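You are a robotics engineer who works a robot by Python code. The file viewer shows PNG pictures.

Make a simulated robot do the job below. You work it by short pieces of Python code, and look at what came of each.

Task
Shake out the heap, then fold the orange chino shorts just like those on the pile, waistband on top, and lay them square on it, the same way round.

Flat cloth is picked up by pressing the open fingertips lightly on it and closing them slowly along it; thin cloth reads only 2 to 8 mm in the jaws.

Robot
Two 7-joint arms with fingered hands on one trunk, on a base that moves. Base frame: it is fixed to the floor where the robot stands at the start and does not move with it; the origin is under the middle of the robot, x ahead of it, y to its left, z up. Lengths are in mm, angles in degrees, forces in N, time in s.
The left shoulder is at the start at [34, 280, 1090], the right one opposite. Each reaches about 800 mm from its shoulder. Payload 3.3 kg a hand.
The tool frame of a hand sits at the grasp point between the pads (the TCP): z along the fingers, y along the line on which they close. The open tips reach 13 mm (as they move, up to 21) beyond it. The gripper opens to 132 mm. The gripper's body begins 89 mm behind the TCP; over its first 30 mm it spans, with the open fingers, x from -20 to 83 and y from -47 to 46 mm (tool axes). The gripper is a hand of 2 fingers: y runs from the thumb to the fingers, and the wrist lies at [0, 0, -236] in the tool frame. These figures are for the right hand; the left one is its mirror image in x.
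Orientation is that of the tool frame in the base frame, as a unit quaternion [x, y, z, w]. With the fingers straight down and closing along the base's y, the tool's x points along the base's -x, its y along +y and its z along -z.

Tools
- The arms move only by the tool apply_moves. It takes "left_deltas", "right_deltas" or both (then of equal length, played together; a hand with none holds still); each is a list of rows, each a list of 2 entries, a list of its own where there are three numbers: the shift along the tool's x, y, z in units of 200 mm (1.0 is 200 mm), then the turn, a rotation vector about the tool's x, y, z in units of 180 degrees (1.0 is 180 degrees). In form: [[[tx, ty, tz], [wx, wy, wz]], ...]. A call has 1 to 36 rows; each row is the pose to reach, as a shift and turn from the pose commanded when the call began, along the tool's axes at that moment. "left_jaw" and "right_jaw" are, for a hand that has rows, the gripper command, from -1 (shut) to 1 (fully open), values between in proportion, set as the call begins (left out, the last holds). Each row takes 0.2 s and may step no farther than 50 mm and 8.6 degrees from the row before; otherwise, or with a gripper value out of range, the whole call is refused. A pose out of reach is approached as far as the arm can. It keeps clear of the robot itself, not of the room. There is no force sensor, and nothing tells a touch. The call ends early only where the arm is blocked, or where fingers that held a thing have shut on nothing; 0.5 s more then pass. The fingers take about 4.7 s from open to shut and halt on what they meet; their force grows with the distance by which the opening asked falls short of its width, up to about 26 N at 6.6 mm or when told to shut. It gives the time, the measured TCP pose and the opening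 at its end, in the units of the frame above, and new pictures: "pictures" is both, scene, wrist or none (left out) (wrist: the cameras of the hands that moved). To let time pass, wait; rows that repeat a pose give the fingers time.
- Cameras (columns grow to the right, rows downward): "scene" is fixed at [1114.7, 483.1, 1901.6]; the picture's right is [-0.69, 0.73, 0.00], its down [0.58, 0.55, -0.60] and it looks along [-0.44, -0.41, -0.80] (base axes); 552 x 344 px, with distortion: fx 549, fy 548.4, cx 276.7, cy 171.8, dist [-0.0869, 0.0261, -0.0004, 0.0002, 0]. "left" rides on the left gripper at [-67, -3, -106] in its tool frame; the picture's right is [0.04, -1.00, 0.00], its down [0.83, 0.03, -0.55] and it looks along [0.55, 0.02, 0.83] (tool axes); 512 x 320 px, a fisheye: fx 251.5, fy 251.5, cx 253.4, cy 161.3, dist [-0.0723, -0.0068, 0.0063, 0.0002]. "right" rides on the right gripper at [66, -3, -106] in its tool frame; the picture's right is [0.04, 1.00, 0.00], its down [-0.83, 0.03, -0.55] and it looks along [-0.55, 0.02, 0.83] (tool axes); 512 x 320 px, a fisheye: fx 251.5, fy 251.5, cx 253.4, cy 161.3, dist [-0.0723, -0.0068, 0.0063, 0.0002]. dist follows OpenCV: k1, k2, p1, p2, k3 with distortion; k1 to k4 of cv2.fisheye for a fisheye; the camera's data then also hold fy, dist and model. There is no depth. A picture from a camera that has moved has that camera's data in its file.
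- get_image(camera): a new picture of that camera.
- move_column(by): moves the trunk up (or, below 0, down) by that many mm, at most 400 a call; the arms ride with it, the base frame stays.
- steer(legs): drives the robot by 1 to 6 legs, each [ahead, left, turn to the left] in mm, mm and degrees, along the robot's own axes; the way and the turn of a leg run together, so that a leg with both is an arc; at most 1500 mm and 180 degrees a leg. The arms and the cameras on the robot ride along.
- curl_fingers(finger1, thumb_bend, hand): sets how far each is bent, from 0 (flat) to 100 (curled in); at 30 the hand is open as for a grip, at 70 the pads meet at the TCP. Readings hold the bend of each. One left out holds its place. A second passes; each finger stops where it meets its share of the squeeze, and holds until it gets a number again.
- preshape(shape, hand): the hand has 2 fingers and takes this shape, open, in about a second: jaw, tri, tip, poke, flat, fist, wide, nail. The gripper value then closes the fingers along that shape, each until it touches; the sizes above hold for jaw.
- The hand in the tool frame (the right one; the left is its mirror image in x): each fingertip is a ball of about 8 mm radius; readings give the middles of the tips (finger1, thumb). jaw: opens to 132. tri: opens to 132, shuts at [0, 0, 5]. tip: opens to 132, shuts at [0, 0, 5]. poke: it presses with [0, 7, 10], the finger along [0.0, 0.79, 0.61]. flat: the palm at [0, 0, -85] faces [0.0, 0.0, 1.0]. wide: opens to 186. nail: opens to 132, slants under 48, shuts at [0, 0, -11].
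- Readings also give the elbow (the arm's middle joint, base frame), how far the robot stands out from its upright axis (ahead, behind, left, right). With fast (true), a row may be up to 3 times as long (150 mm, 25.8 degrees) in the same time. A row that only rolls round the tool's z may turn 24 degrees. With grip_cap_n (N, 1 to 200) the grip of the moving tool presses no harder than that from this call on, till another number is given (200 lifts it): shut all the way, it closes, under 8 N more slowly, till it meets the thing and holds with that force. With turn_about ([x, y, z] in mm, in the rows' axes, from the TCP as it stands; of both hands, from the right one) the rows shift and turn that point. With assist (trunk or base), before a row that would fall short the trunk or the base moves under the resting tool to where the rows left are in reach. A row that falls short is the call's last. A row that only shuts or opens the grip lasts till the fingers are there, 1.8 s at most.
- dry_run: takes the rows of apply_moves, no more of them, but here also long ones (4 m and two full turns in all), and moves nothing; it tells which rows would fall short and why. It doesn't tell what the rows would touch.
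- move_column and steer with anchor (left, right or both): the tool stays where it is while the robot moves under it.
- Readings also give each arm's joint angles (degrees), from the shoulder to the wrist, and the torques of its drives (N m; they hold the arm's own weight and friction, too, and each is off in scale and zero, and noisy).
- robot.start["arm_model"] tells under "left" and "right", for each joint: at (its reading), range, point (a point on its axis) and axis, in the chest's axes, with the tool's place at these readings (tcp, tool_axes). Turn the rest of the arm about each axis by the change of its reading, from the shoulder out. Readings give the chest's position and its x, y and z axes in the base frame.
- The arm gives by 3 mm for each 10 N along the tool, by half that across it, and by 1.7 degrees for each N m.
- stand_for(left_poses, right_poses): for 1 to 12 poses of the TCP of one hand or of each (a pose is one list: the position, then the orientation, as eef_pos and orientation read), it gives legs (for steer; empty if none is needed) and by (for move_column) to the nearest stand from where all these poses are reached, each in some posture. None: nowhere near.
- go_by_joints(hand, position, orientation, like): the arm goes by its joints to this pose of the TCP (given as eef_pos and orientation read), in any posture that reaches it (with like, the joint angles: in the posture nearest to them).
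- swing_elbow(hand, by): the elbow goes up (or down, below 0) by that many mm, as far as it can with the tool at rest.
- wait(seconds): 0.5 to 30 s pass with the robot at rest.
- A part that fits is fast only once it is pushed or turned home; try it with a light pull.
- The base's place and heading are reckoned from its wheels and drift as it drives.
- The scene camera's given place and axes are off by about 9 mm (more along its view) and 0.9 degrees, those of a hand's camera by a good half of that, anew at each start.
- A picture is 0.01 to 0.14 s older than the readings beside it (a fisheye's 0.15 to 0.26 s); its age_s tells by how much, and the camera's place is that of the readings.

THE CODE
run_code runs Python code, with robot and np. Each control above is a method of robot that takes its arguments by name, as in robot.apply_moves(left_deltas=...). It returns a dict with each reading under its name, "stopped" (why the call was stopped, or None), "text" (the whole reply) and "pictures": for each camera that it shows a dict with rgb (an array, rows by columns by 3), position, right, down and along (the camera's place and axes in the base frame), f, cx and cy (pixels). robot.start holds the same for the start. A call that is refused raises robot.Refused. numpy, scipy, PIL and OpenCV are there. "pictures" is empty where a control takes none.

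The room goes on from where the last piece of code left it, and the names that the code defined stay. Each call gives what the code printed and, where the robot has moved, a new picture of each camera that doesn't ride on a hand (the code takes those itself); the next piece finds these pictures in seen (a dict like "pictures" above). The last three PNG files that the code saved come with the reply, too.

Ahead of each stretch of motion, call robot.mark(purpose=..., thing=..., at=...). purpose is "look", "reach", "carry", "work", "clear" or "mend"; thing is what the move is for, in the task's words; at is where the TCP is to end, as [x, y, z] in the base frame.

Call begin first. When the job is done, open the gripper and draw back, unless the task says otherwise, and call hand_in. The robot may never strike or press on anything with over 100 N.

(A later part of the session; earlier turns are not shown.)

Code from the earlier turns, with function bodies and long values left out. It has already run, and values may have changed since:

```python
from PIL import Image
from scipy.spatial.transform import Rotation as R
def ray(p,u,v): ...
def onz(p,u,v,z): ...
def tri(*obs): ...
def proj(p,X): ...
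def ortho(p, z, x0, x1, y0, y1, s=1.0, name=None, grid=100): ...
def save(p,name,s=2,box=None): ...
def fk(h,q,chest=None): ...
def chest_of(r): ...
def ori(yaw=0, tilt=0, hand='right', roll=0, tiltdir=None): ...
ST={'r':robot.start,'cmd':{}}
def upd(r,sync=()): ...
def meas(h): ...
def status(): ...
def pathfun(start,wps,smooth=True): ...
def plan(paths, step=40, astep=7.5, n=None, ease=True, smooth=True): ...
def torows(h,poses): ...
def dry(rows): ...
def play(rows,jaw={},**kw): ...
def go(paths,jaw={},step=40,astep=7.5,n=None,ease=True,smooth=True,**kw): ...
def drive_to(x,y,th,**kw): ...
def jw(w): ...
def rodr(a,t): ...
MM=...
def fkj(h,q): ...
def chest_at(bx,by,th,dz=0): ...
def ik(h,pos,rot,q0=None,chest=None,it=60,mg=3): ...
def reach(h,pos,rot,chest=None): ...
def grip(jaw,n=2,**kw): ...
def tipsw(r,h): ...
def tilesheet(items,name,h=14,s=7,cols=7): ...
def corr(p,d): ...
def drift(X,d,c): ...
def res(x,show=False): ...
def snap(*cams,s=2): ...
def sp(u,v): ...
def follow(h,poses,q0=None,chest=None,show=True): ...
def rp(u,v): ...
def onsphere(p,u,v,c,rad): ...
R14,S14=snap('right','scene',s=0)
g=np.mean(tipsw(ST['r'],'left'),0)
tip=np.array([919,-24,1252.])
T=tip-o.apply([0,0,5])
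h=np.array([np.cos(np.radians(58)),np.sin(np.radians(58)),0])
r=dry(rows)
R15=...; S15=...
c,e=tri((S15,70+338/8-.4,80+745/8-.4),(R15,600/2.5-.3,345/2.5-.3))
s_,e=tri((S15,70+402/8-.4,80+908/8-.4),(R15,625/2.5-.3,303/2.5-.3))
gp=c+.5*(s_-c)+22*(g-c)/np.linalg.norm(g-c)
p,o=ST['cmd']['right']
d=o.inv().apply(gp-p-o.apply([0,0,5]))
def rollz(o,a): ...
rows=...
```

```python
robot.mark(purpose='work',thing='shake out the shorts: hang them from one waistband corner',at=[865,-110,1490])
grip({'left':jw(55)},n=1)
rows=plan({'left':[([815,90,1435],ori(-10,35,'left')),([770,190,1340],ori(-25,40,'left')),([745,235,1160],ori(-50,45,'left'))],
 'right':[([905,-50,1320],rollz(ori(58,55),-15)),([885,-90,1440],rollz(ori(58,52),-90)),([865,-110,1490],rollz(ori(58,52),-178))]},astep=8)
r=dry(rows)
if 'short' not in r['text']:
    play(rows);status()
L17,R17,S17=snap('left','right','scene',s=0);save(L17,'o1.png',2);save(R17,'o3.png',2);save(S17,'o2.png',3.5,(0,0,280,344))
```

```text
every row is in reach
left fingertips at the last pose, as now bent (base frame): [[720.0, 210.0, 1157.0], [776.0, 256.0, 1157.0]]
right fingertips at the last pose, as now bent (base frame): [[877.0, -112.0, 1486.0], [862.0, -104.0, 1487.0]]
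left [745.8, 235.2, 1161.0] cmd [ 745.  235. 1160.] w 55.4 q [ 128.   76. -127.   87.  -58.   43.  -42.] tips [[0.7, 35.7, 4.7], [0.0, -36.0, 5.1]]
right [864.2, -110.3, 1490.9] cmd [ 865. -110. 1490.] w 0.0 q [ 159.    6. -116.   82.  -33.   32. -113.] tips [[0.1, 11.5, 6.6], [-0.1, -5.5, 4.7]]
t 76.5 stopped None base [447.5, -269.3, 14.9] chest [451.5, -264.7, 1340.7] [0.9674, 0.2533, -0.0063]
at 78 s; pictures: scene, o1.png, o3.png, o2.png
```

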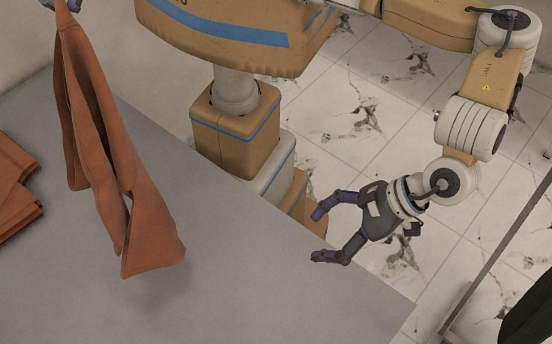

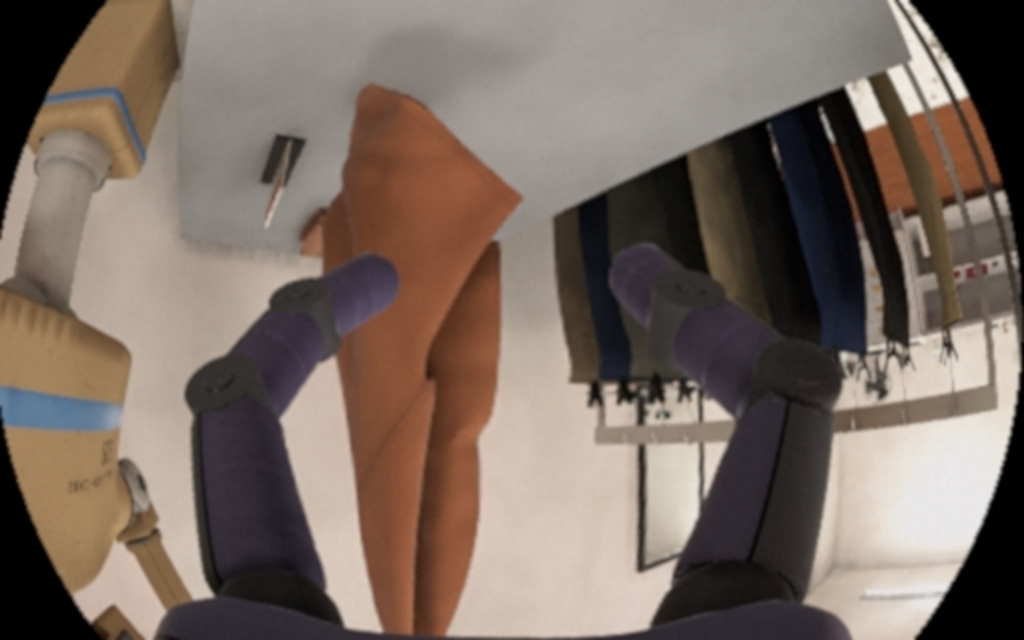

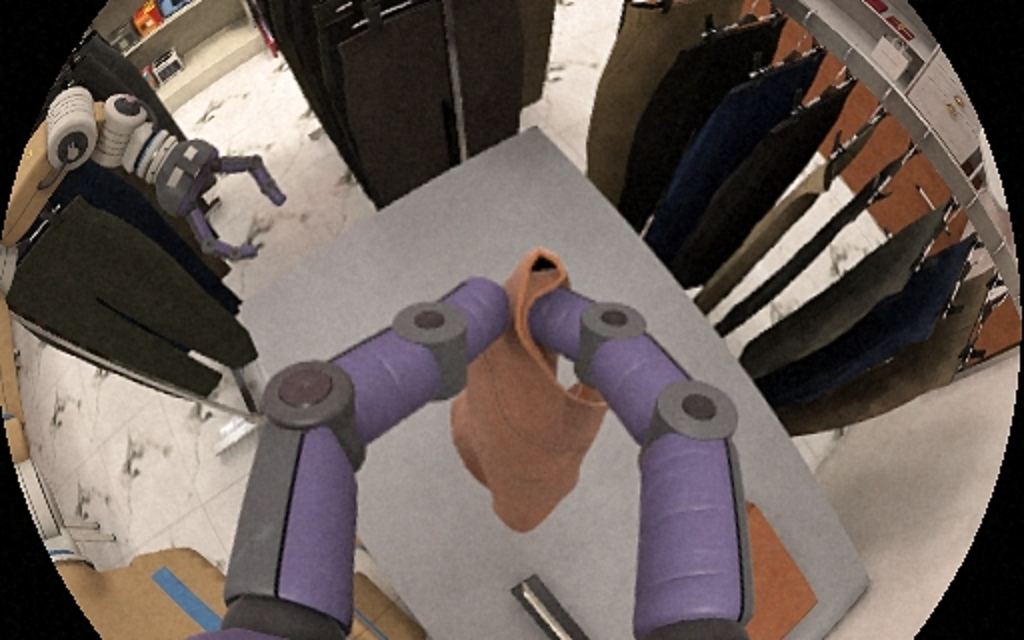

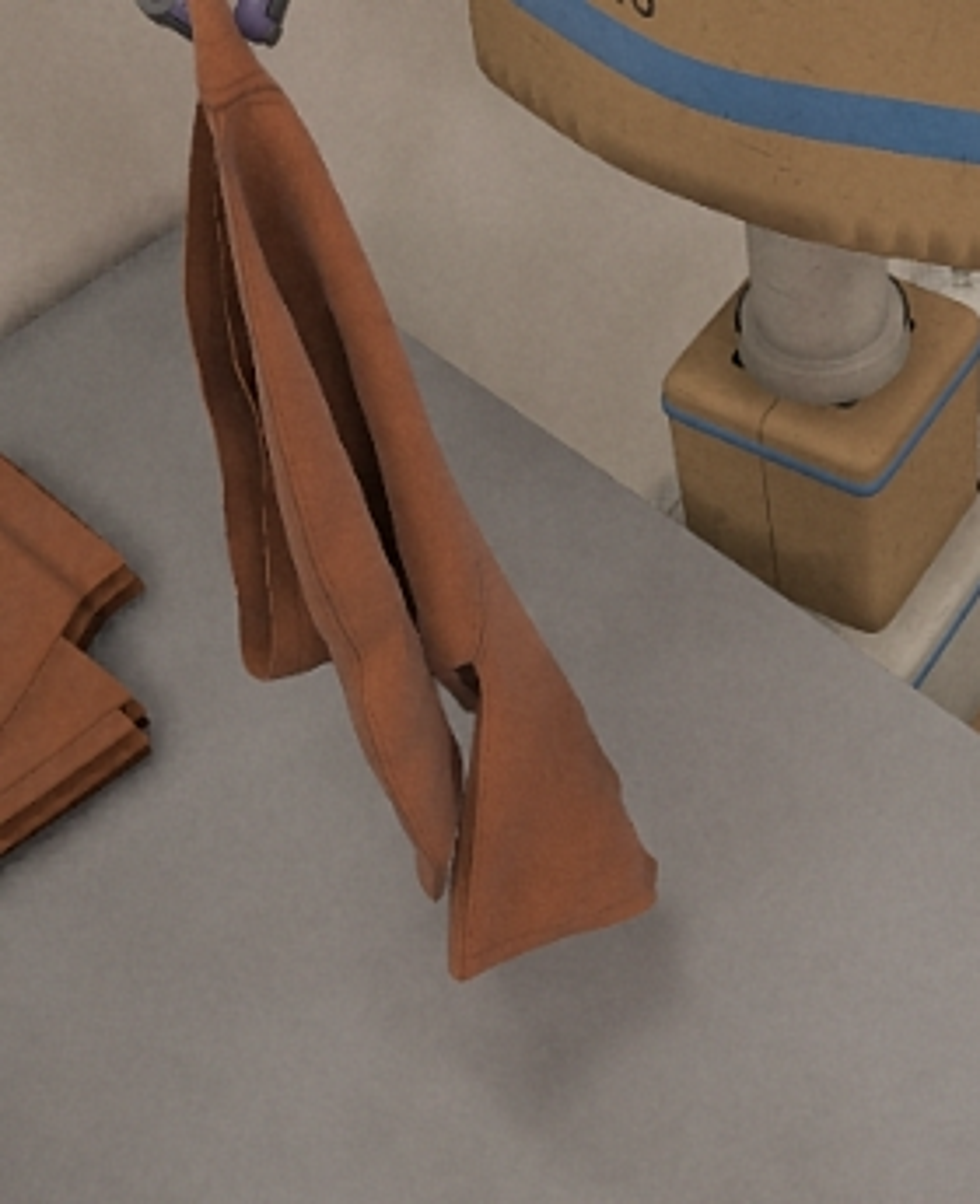

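```python
L18,R18,S18=snap('left','right','scene',s=0)
def crop(p,box,s,g=1.3,flip=False):
    im=Image.fromarray(p['rgb']).crop(box);im=im.resize((int(im.width*s),int(im.height*s)),Image.BICUBIC)
    return np.clip(np.array(im)*g,0,255).astype(np.uint8)
Image.fromarray(np.hstack([crop(L18,(140,20,290,320),4.5),crop(S18,(40,0,200,300),4.5)])).save('o1.png')
Image.fromarray(crop(R18,(200,110,330,280),6,1.1)).save('o2.png')
g=np.mean(tipsw(ST['r'],'right'),0);print(g)
for nm,a,b in(('inner hem R',(460,980),(522,199)),('outer hem R',(655,900),(372,85)),('crotch',(468,665),(430,378)),('tip L',(435,900),(497,241))):
    X,e=tri((S17,a[0]/3.5-.4,a[1]/3.5-.4),(L17,b[0]/2-.25,b[1]/2-.25));print(nm,X,e,np.linalg.norm(X-g).round())
```

```text
[ 869.07236615 -108.1762969  1487.34016387]
inner hem R [966.5 -14.8 981.5] [0.8, 0.8] 524.0
outer hem R [819.5 -44.7 865.3] [16.9, 16.9] 627.0
crotch [ 887.   -50.8 1157.4] [1.7, 1.7] 335.0
tip L [ 953.1  -39.  1022. ] [0.9, 0.9] 478.0
at 78 s; pictures: o1.png, o2.png
```

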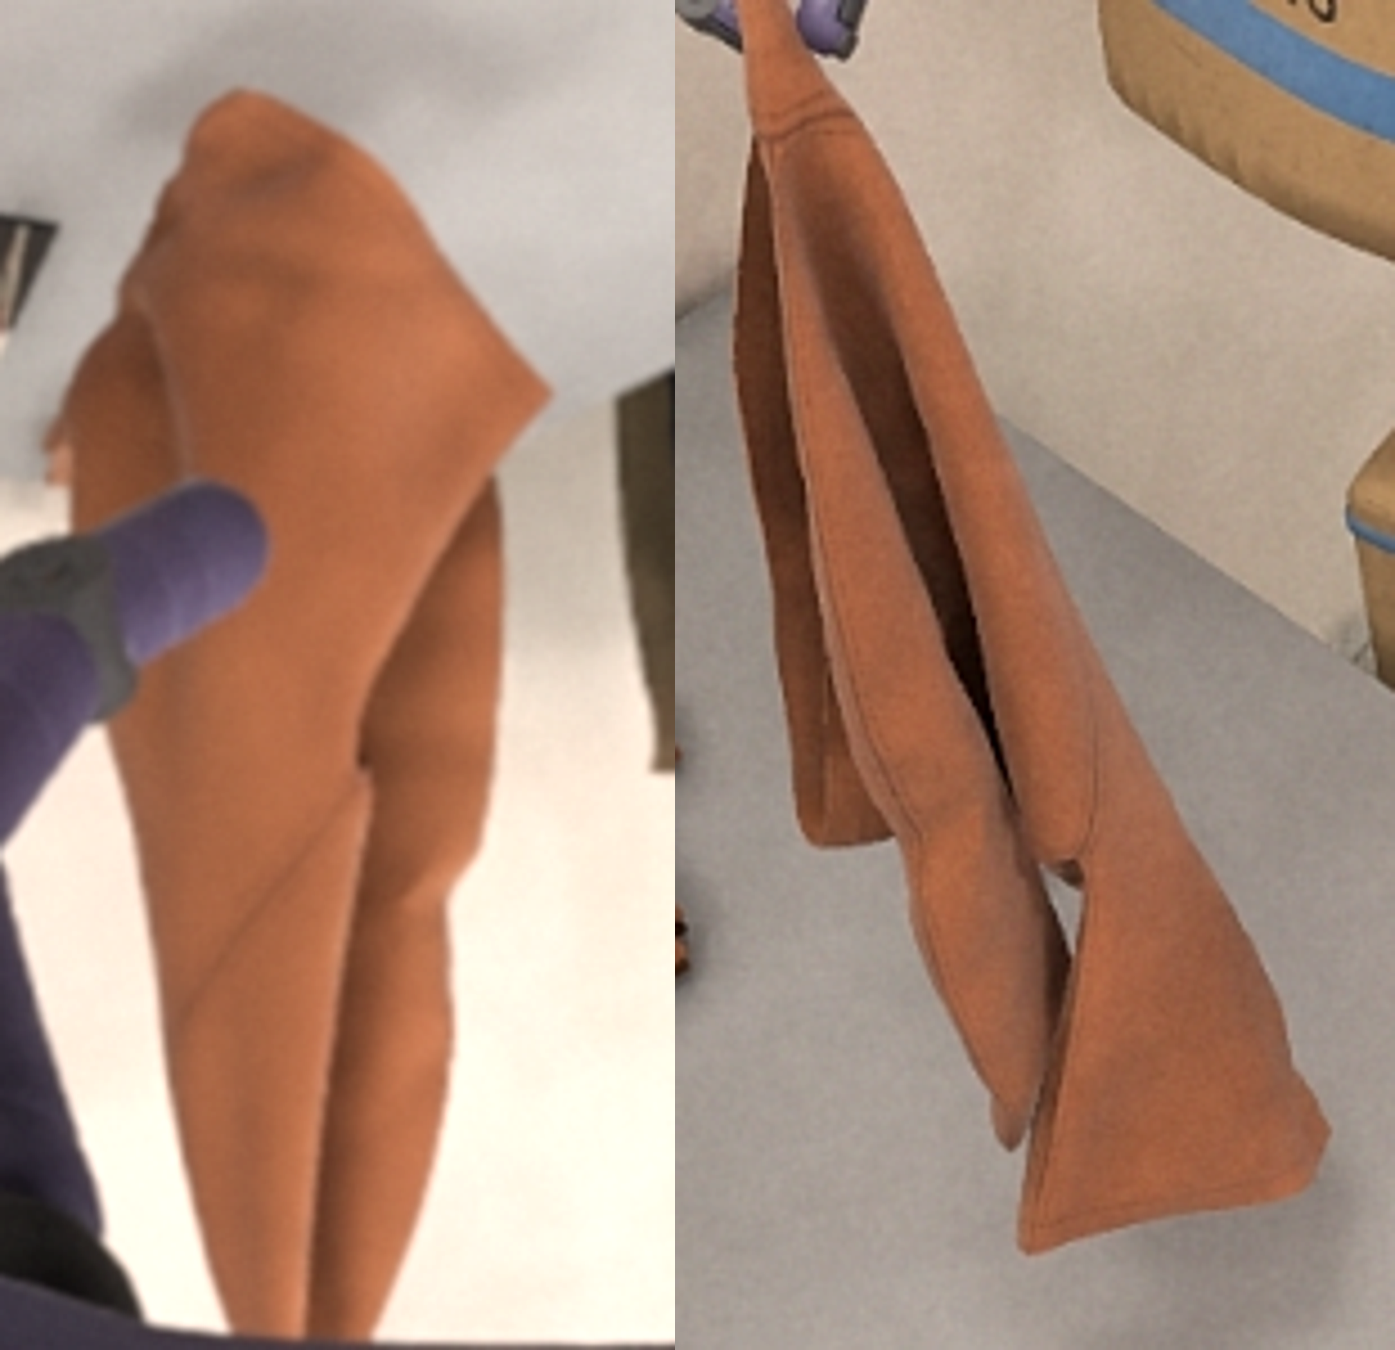

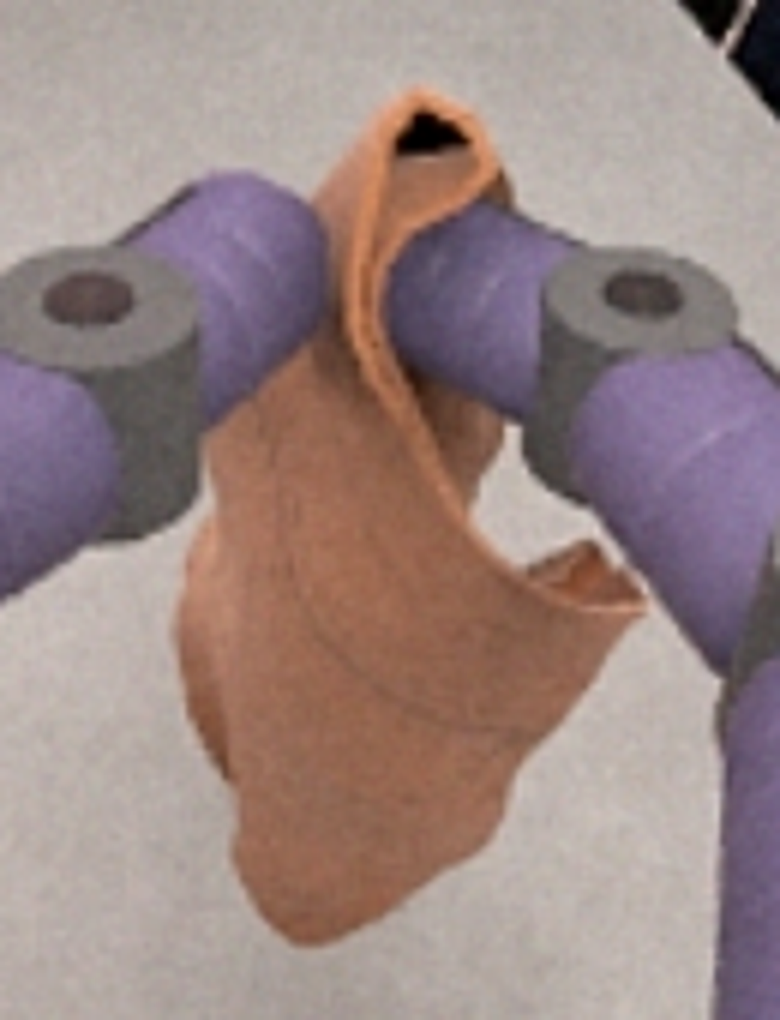

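```python
rows=plan({'left':[([765,200,1070],ori(-78,52,'left'))],'right':[([790,-110,1490],rollz(ori(118,45),-178))]},astep=5)
follow('right',rows['right']);follow('left',rows['left']);r=dry(rows)
if 'short' not in r['text']:
    robot.mark(purpose='reach',thing='hem corner of the orange chino shorts',at=[785,0,1035])
    play(rows,{'left':jw(40)});status();print(ST['r']['left_elbow'])
    L19,S19=snap('left','scene',s=0);save(L19,'o1.png',2.5);save(S19,'o2.png',3.5,(60,0,340,344))
```

```text
right end q [ 140.    1. -115.   49.   -6.   82. -149.] maxerr 0.0 elbow y -520.0 -462.0
left end q [  99.   51. -136.   56.  -35.   77.  -62.] maxerr 0.0 elbow y 268.0 300.0
every row is in reach
left fingertips at the last pose, as now bent (base frame): [[732.0, 189.0, 1068.0], [802.0, 204.0, 1068.0]]
right fingertips at the last pose, as now bent (base frame): [[798.0, -101.0, 1485.0], [783.0, -110.0, 1487.0]]
left [766.2, 200.7, 1071.2] cmd [ 765.  200. 1070.] w 39.2 q [  99.   51. -134.   55.  -42.   76.  -68.] tips [[0.2, 26.8, 5.2], [0.4, -28.2, 5.4]]
right [789.2, -110.8, 1490.4] cmd [ 790. -110. 1490.] w 0.0 q [ 141.    2. -114.   51.   -6.   81. -148.] tips [[0.1, 11.5, 6.6], [0.0, -5.2, 6.3]]
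t 81.9 stopped None base [447.5, -269.3, 14.9] chest [452.8, -264.6, 1340.7] [0.9673, 0.2533, -0.0073]
[536.0, 264.0, 1354.0]
at 83 s; pictures: scene, o1.png, o2.png
```

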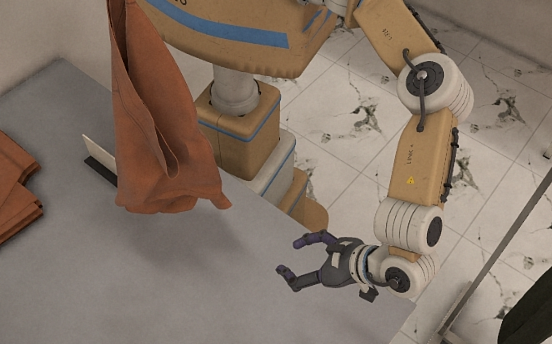

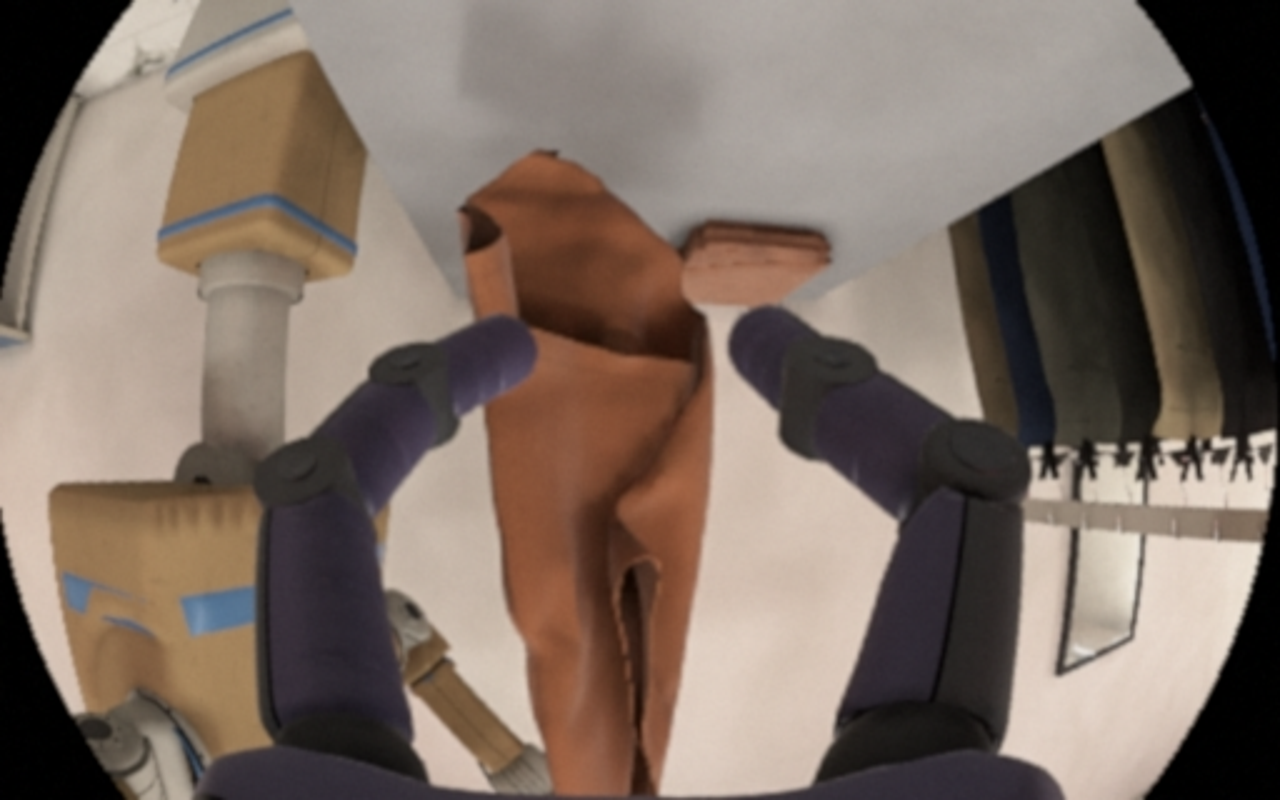

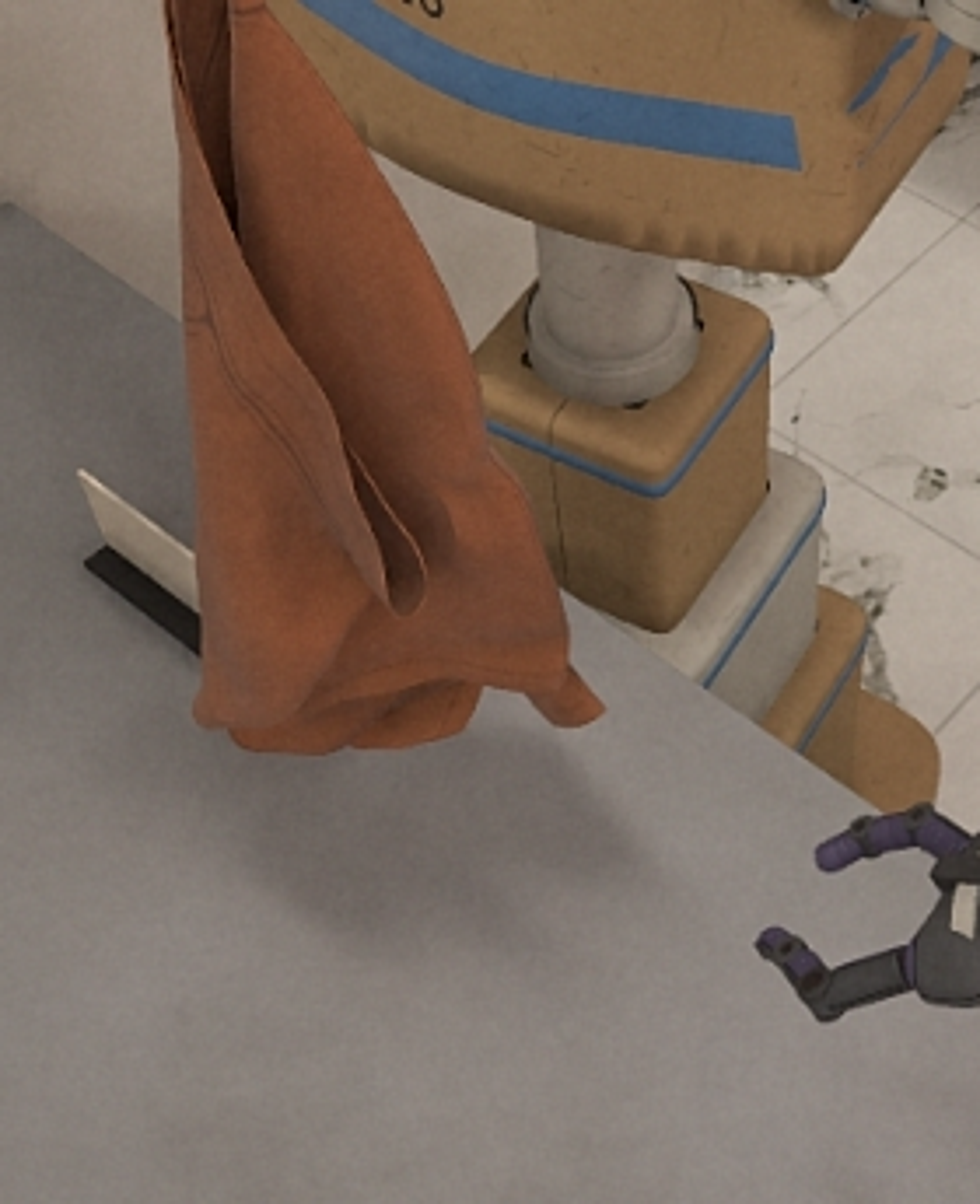

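```python
L20,S20=snap('left','scene',s=0)
Image.fromarray(np.hstack([crop(L20,(160,45,310,320),4.6),crop(S20,(100,0,260,275),4.6)])).save('o1.png')
```

```text
at 84 s; pictures: o1.png
```

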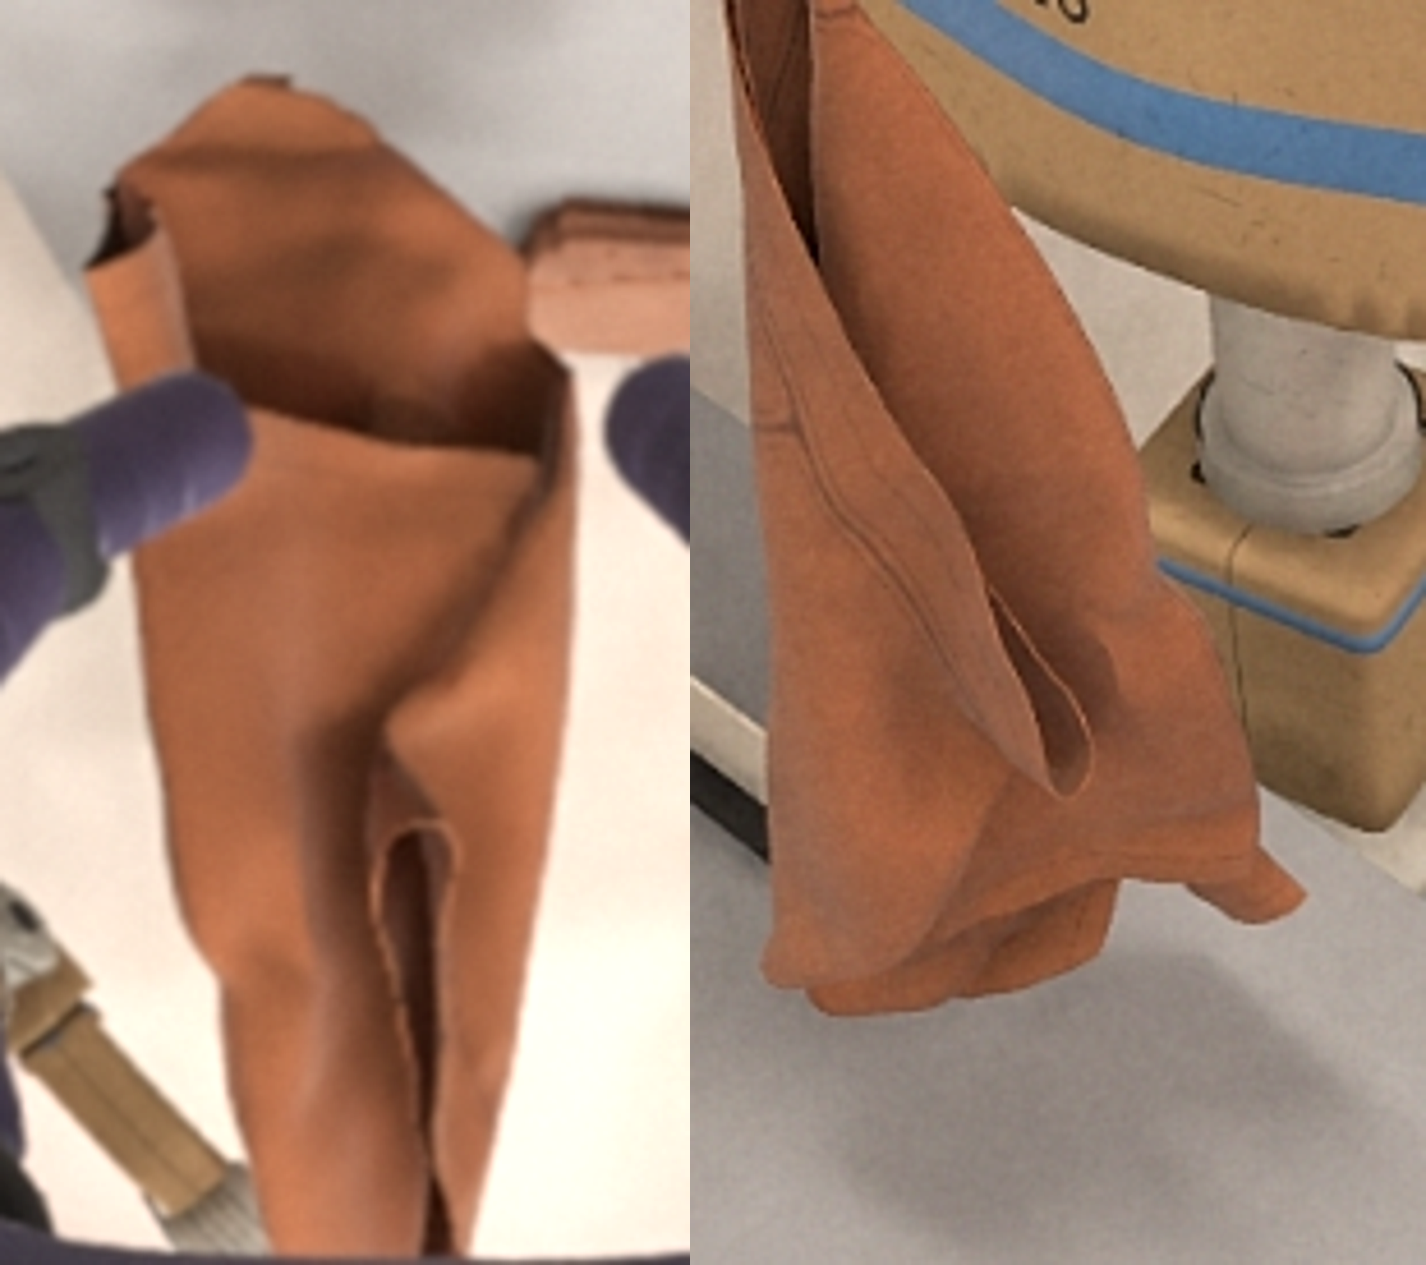

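```python
def lp(u,v): return (160+u/4.6-.4,45+v/4.6-.4)
def sq(u,v): return (100+(u-690)/4.6-.4,v/4.6-.4)
g=np.mean(tipsw(ST['r'],'right'),0)
for nm,a,b in(('Wr',(1068,795),(420,822)),('innerR',(1305,897),(85,268)),('Hl',(1255,850),(135,385)),('Hr',(850,1015),(290,78))):
    X,e=tri((S20,*sq(*a)),(L20,*lp(*b)));print(nm,X,e,np.linalg.norm(X-g).round())
rng=np.random.default_rng(0)
def allsol(h,pos,rot,chest=None,n=25):
    out=[]
    for i in range(n):
        m=MM[h];q0=np.degrees(m['lo']+(m['hi']-m['lo'])*rng.random(7))
        q,e,E=ik(h,pos,rot,q0,chest,it=80)
        if e<1: out.append(q)
    return np.array(out)
for pos,t in(([850,-170,1380],45),([1050,-150,1270],55),([680,-160,830],15)):
    for psi in (90,0,-40):
        s=allsol('right',pos,ori(psi,t,tiltdir=20));print(pos,psi,len(s),np.sort(s[:,6]).round() if len(s) else '')
```

```text
Wr [ 803.6  -21.4 1152.1] [2.6, 2.6] 344.0
innerR [702.8 -10.6 984.1] [0.7, 0.7] 518.0
Hl [ 716.8  -25.9 1018.1] [0.6, 0.6] 480.0
Hr [ 803.8 -249.6  783.2] [27.8, 27.8] 717.0
[850, -170, 1380] 90 2 [24. 35.]
[850, -170, 1380] 0 6 [114. 114. 114. 115. 119. 120.]
[850, -170, 1380] -40 3 [154. 155. 157.]
[1050, -150, 1270] 90 8 [-169. -153. -140.  -88.  -83.  -17.  -16.   -0.]
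[1050, -150, 1270] 0 10 [-101. -101. -100.  -84.  -72.  -51.  -46.  -38.   84.   89.]
[1050, -150, 1270] -40 8 [-61. -61. -61. -10.  -5.  -0. 136. 137.]
[680, -160, 830] 90 9 [-163. -123. -112.   -7.    3.   14.   14.   14.   14.]
[680, -160, 830] 0 7 [-73. -33.   3.  50.  69.  72. 104.]
[680, -160, 830] -40 6 [  6.  18.  22.  75. 137. 144.]
at 84 s; pictures: none, as the robot has not moved
```

```python
def spin(psi,t,td): return ori(psi,t,tiltdir=td)
for t in (20,28,35):
    w=[([810,-135,1485],spin(230,38,90)),([830,-160,1482],spin(150,t,65)),([830,-160,1482],spin(80,t,60)),([830,-160,1482],spin(10,t,60))]
    rows=plan({'right':w},astep=8.3);print(t,len(rows['right']));follow('right',rows['right'])
```

```text
20 36
right end q [ 157.  -22. -145.   34.  -47.   96.   89.] maxerr 0.0 elbow y -500.0 -377.0
28 36
right end q [ 156.  -22. -136.   30.  -82.   86.   60.] maxerr 0.0 elbow y -500.0 -375.0
35 35
right end q [151.  -1. -93.  55. -83.  43.  76.] maxerr 0.0 elbow y -505.0 -460.0
at 84 s; pictures: none, as the robot has not moved
```

```python
w=[([810,-120,1490],spin(230,40,90)),([830,-130,1490],spin(150,35,65)),([830,-130,1490],spin(85,35,62)),([830,-130,1490],spin(25,35,62))]
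rows=plan({'right':w},astep=8.3);follow('right',rows['right']);r=dry(rows)
if 'short' not in r['text']:
    robot.mark(purpose='work',thing='offer the second waistband corner of the shorts to the left hand',at=[830,-130,1490])
    play(rows);status()
    L21,S21=snap('left','scene',s=0);save(L21,'o1.png',2.5);save(S21,'o2.png',3.5,(20,0,300,344))
```

```text
right end q [ 153.  -14. -106.   35.  -83.   57.   53.] maxerr 0.0 elbow y -493.0 -402.0
right hand would fall short: row 24, 25, 26, 27, 28, 29, 30, 31, 32, 33, 34 (row 24: the arm is stretched; short by 2.0 mm and 155.0 degrees; another posture of the arm reaches the last pose; with assist the robot looks for a place from which the rows are in reach)
right fingertips at the last pose, as now bent (base frame): [[825.0, -117.0, 1489.0], [833.0, -131.0, 1484.0]]
at 84 s; pictures: scene
```

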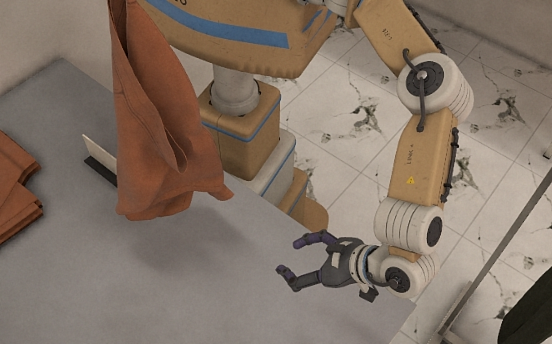

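```python
def torows(h,poses):
    p0,r0=ST['cmd'][h];out=[];prev=np.zeros(3)
    for p,r in poses:
        v=(r0.inv()*r).as_rotvec();n=np.linalg.norm(v)
        if n>1e-6:
            v2=v*(n-2*np.pi)/n
            if np.linalg.norm(v2-prev)<np.linalg.norm(v-prev): v=v2
        prev=v;out.append([list(map(float,r0.inv().apply(p-p0)/200)),list(map(float,v/np.pi))])
    return out
r=dry(rows)
if 'short' not in r['text']:
    robot.mark(purpose='work',thing='offer the second waistband corner of the shorts to the left hand',at=[830,-130,1490])
    play(rows);status()
    L21,S21=snap('left','scene',s=0);save(L21,'o1.png',2.5);save(S21,'o2.png',3.5,(20,0,300,344))
```

```text
every row is in reach
right fingertips at the last pose, as now bent (base frame): [[825.0, -117.0, 1489.0], [833.0, -131.0, 1484.0]]
left [766.1, 200.8, 1071.1] cmd [ 765.  200. 1070.] w 39.2 q [  99.   51. -134.   55.  -42.   76.  -68.] tips [[0.2, 26.8, 5.2], [0.4, -28.2, 5.4]]
right [828.9, -130.1, 1491.0] cmd [ 830. -130. 1490.] w 0.0 q [ 156.  -10. -108.   47.  -71.   58.   66.] tips [[0.1, 11.5, 6.6], [-0.1, -3.3, 4.9]]
t 91.7 stopped None base [447.5, -269.3, 14.9] chest [452.2, -264.3, 1340.3] [0.9674, 0.2533, -0.007]
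at 92 s; pictures: scene, o1.png, o2.png
```

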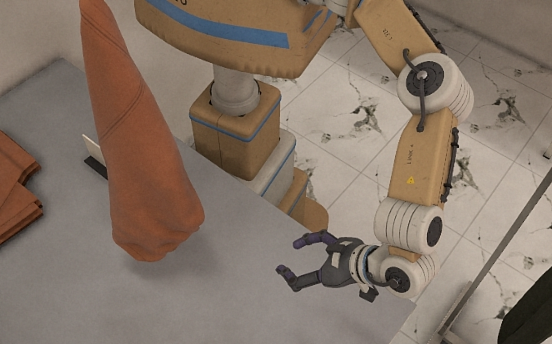

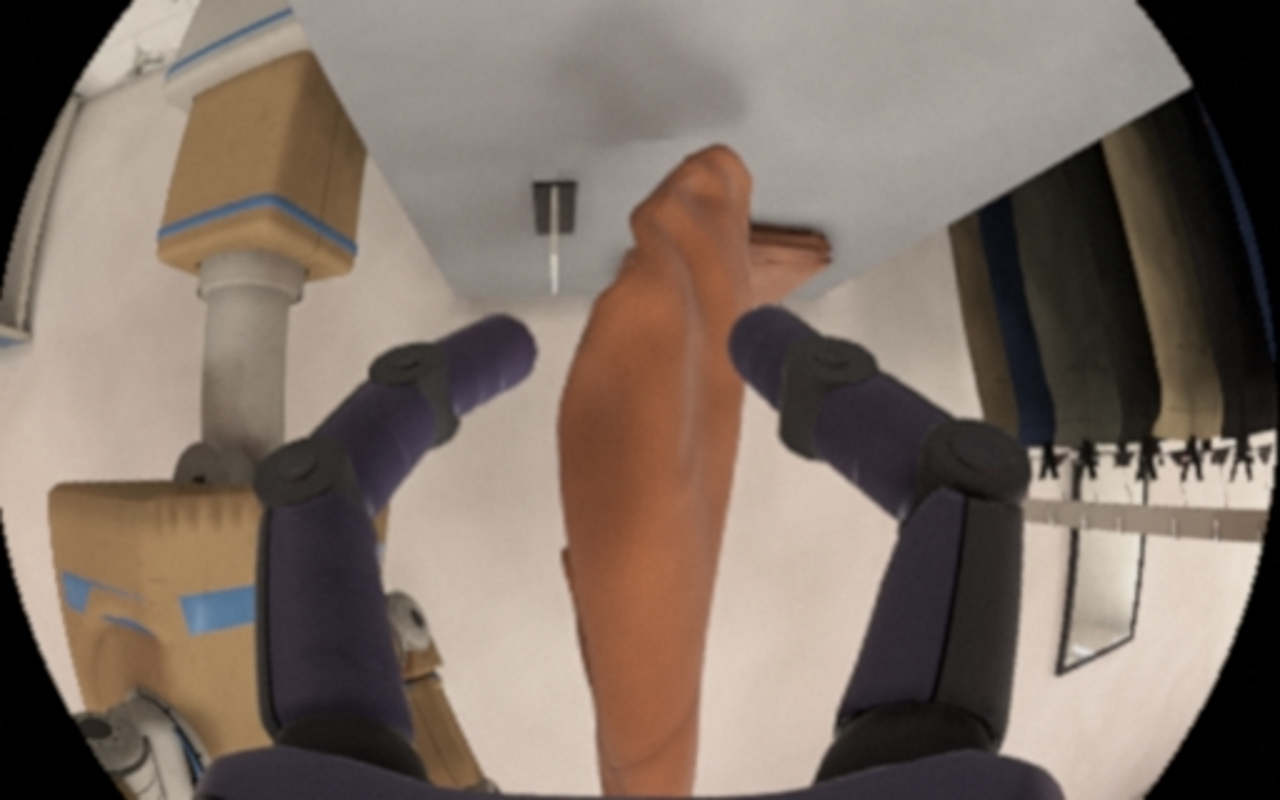

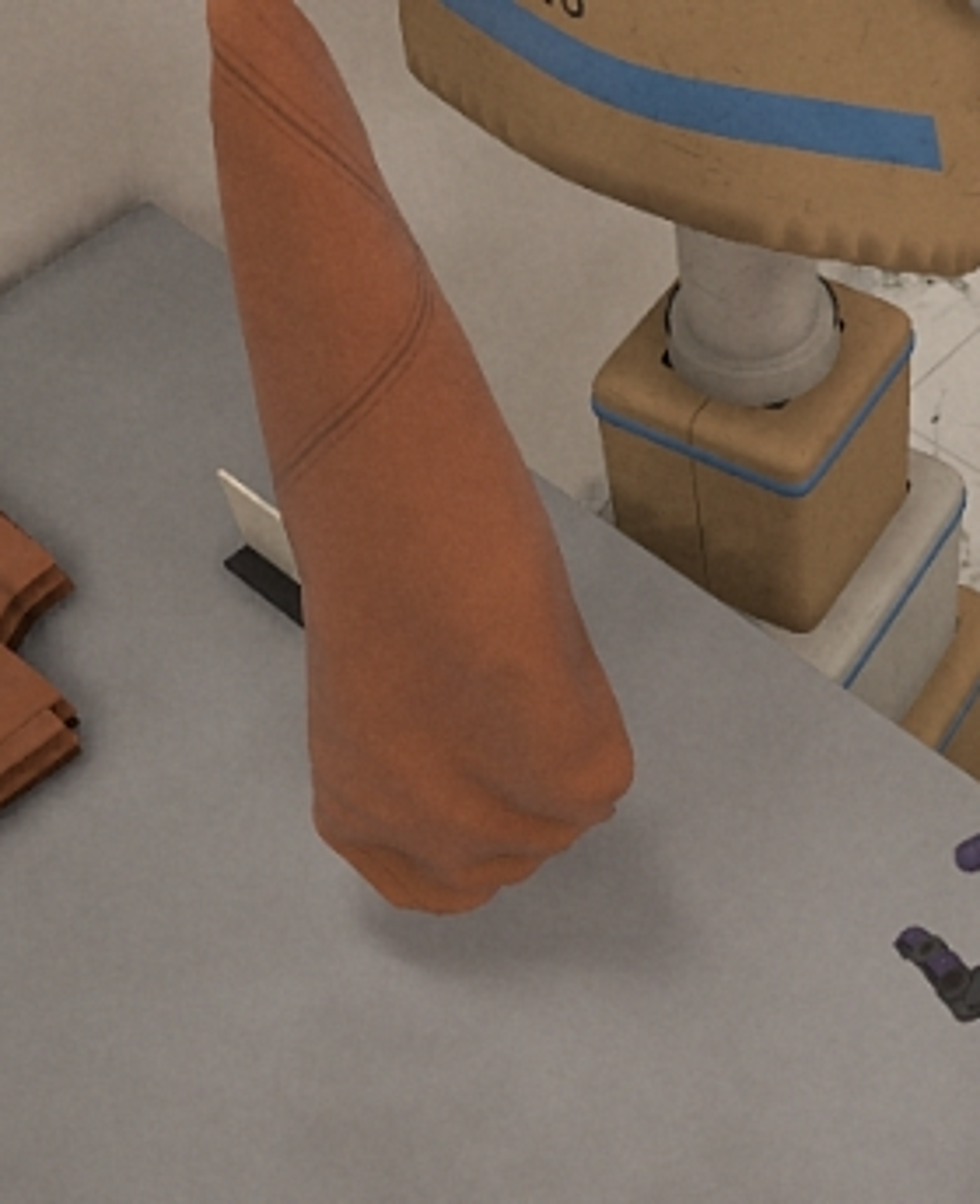

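```python
L22,S22,R22=snap('left','scene','right',s=0)
Image.fromarray(np.hstack([crop(L22,(180,45,330,320),4),crop(S22,(60,0,220,275),4)])).save('o1.png');save(R22,'o2.png',2.5)
print(R22['position'],R22['along'],R22['right'],R22['down'])
```

```text
[ 742.59303394 -204.80003004 1547.39013266] [ 0.67796561  0.59922684 -0.42578144] [-0.50667319  0.80057843  0.31993195] [ 0.53258325 -0.00117083  0.84637681]
at 95 s; pictures: o1.png, o2.png
```

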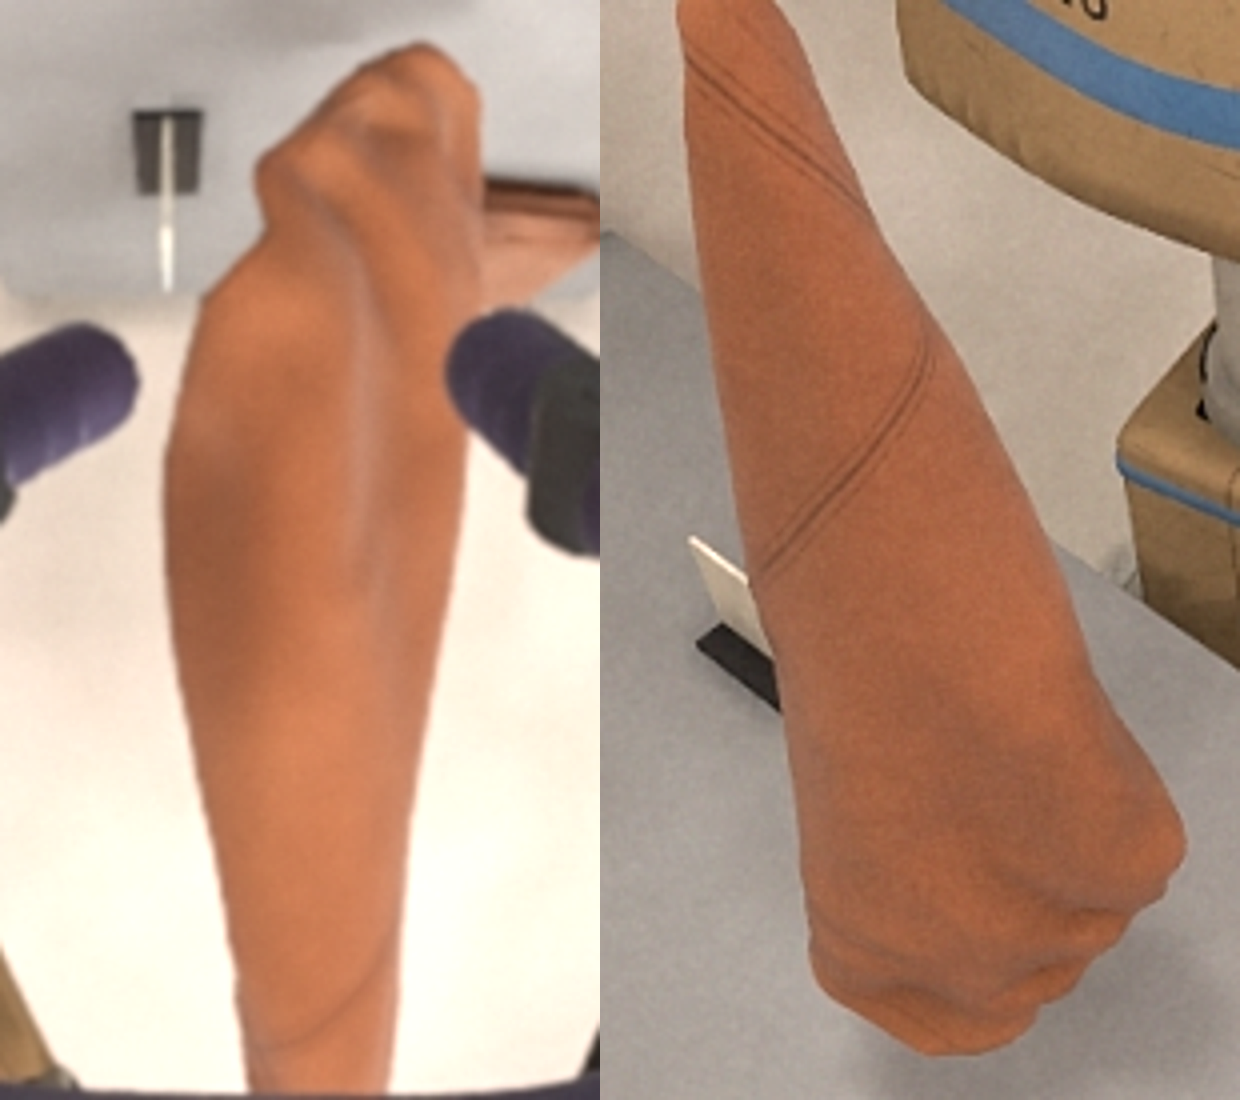

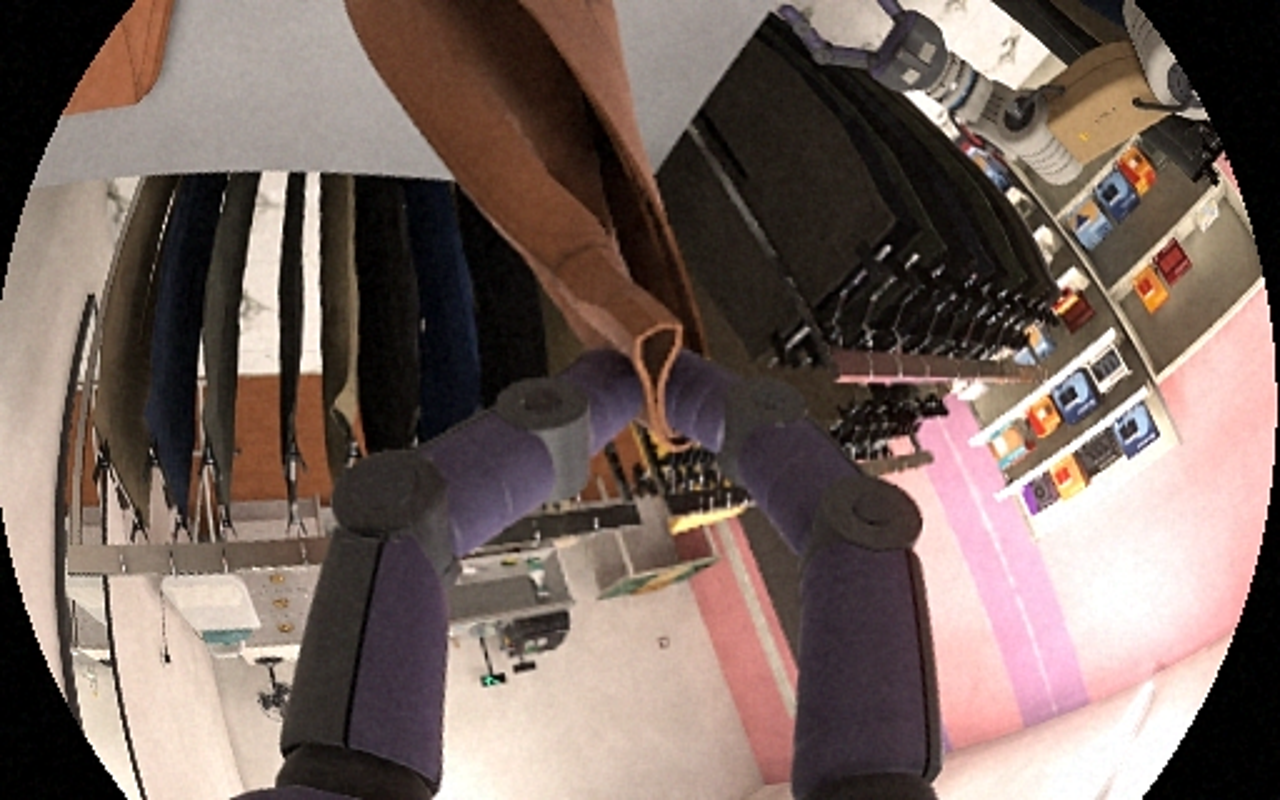

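```python
w=[([845,-130,1490],spin(-20,38,55)),([860,-125,1490],spin(-65,42,50))]
rows=plan({'right':w},astep=7);follow('right',rows['right']);r=dry(rows)
if 'short' not in r['text']:
    robot.mark(purpose='work',thing='offer the second waistband corner of the shorts to the left hand',at=[860,-125,1490])
    play(rows);status()
    L23,S23=snap('left','scene',s=0);save(L23,'o1.png',2.5);save(S23,'o2.png',3.5,(20,0,300,344))
```

```text
right end q [148.  -7. -88.  48. -83.  28. 149.] maxerr 0.0 elbow y -431.0 -420.0
every row is in reach
right fingertips at the last pose, as now bent (base frame): [[871.0, -119.0, 1493.0], [859.0, -124.0, 1485.0]]
left [766.2, 200.7, 1071.2] cmd [ 765.  200. 1070.] w 39.2 q [  99.   51. -134.   55.  -42.   76.  -68.] tips [[0.2, 26.8, 5.2], [0.4, -28.2, 5.4]]
right [859.6, -125.3, 1491.2] cmd [ 860. -125. 1490.] w 0.0 q [151.  -5. -95.  54. -76.  34. 155.] tips [[0.1, 11.5, 6.6], [-0.1, -3.3, 4.9]]
t 101.3 stopped None base [447.5, -269.3, 14.9] chest [452.3, -264.4, 1340.9] [0.9673, 0.2534, -0.007]
at 102 s; pictures: scene, o1.png, o2.png
```

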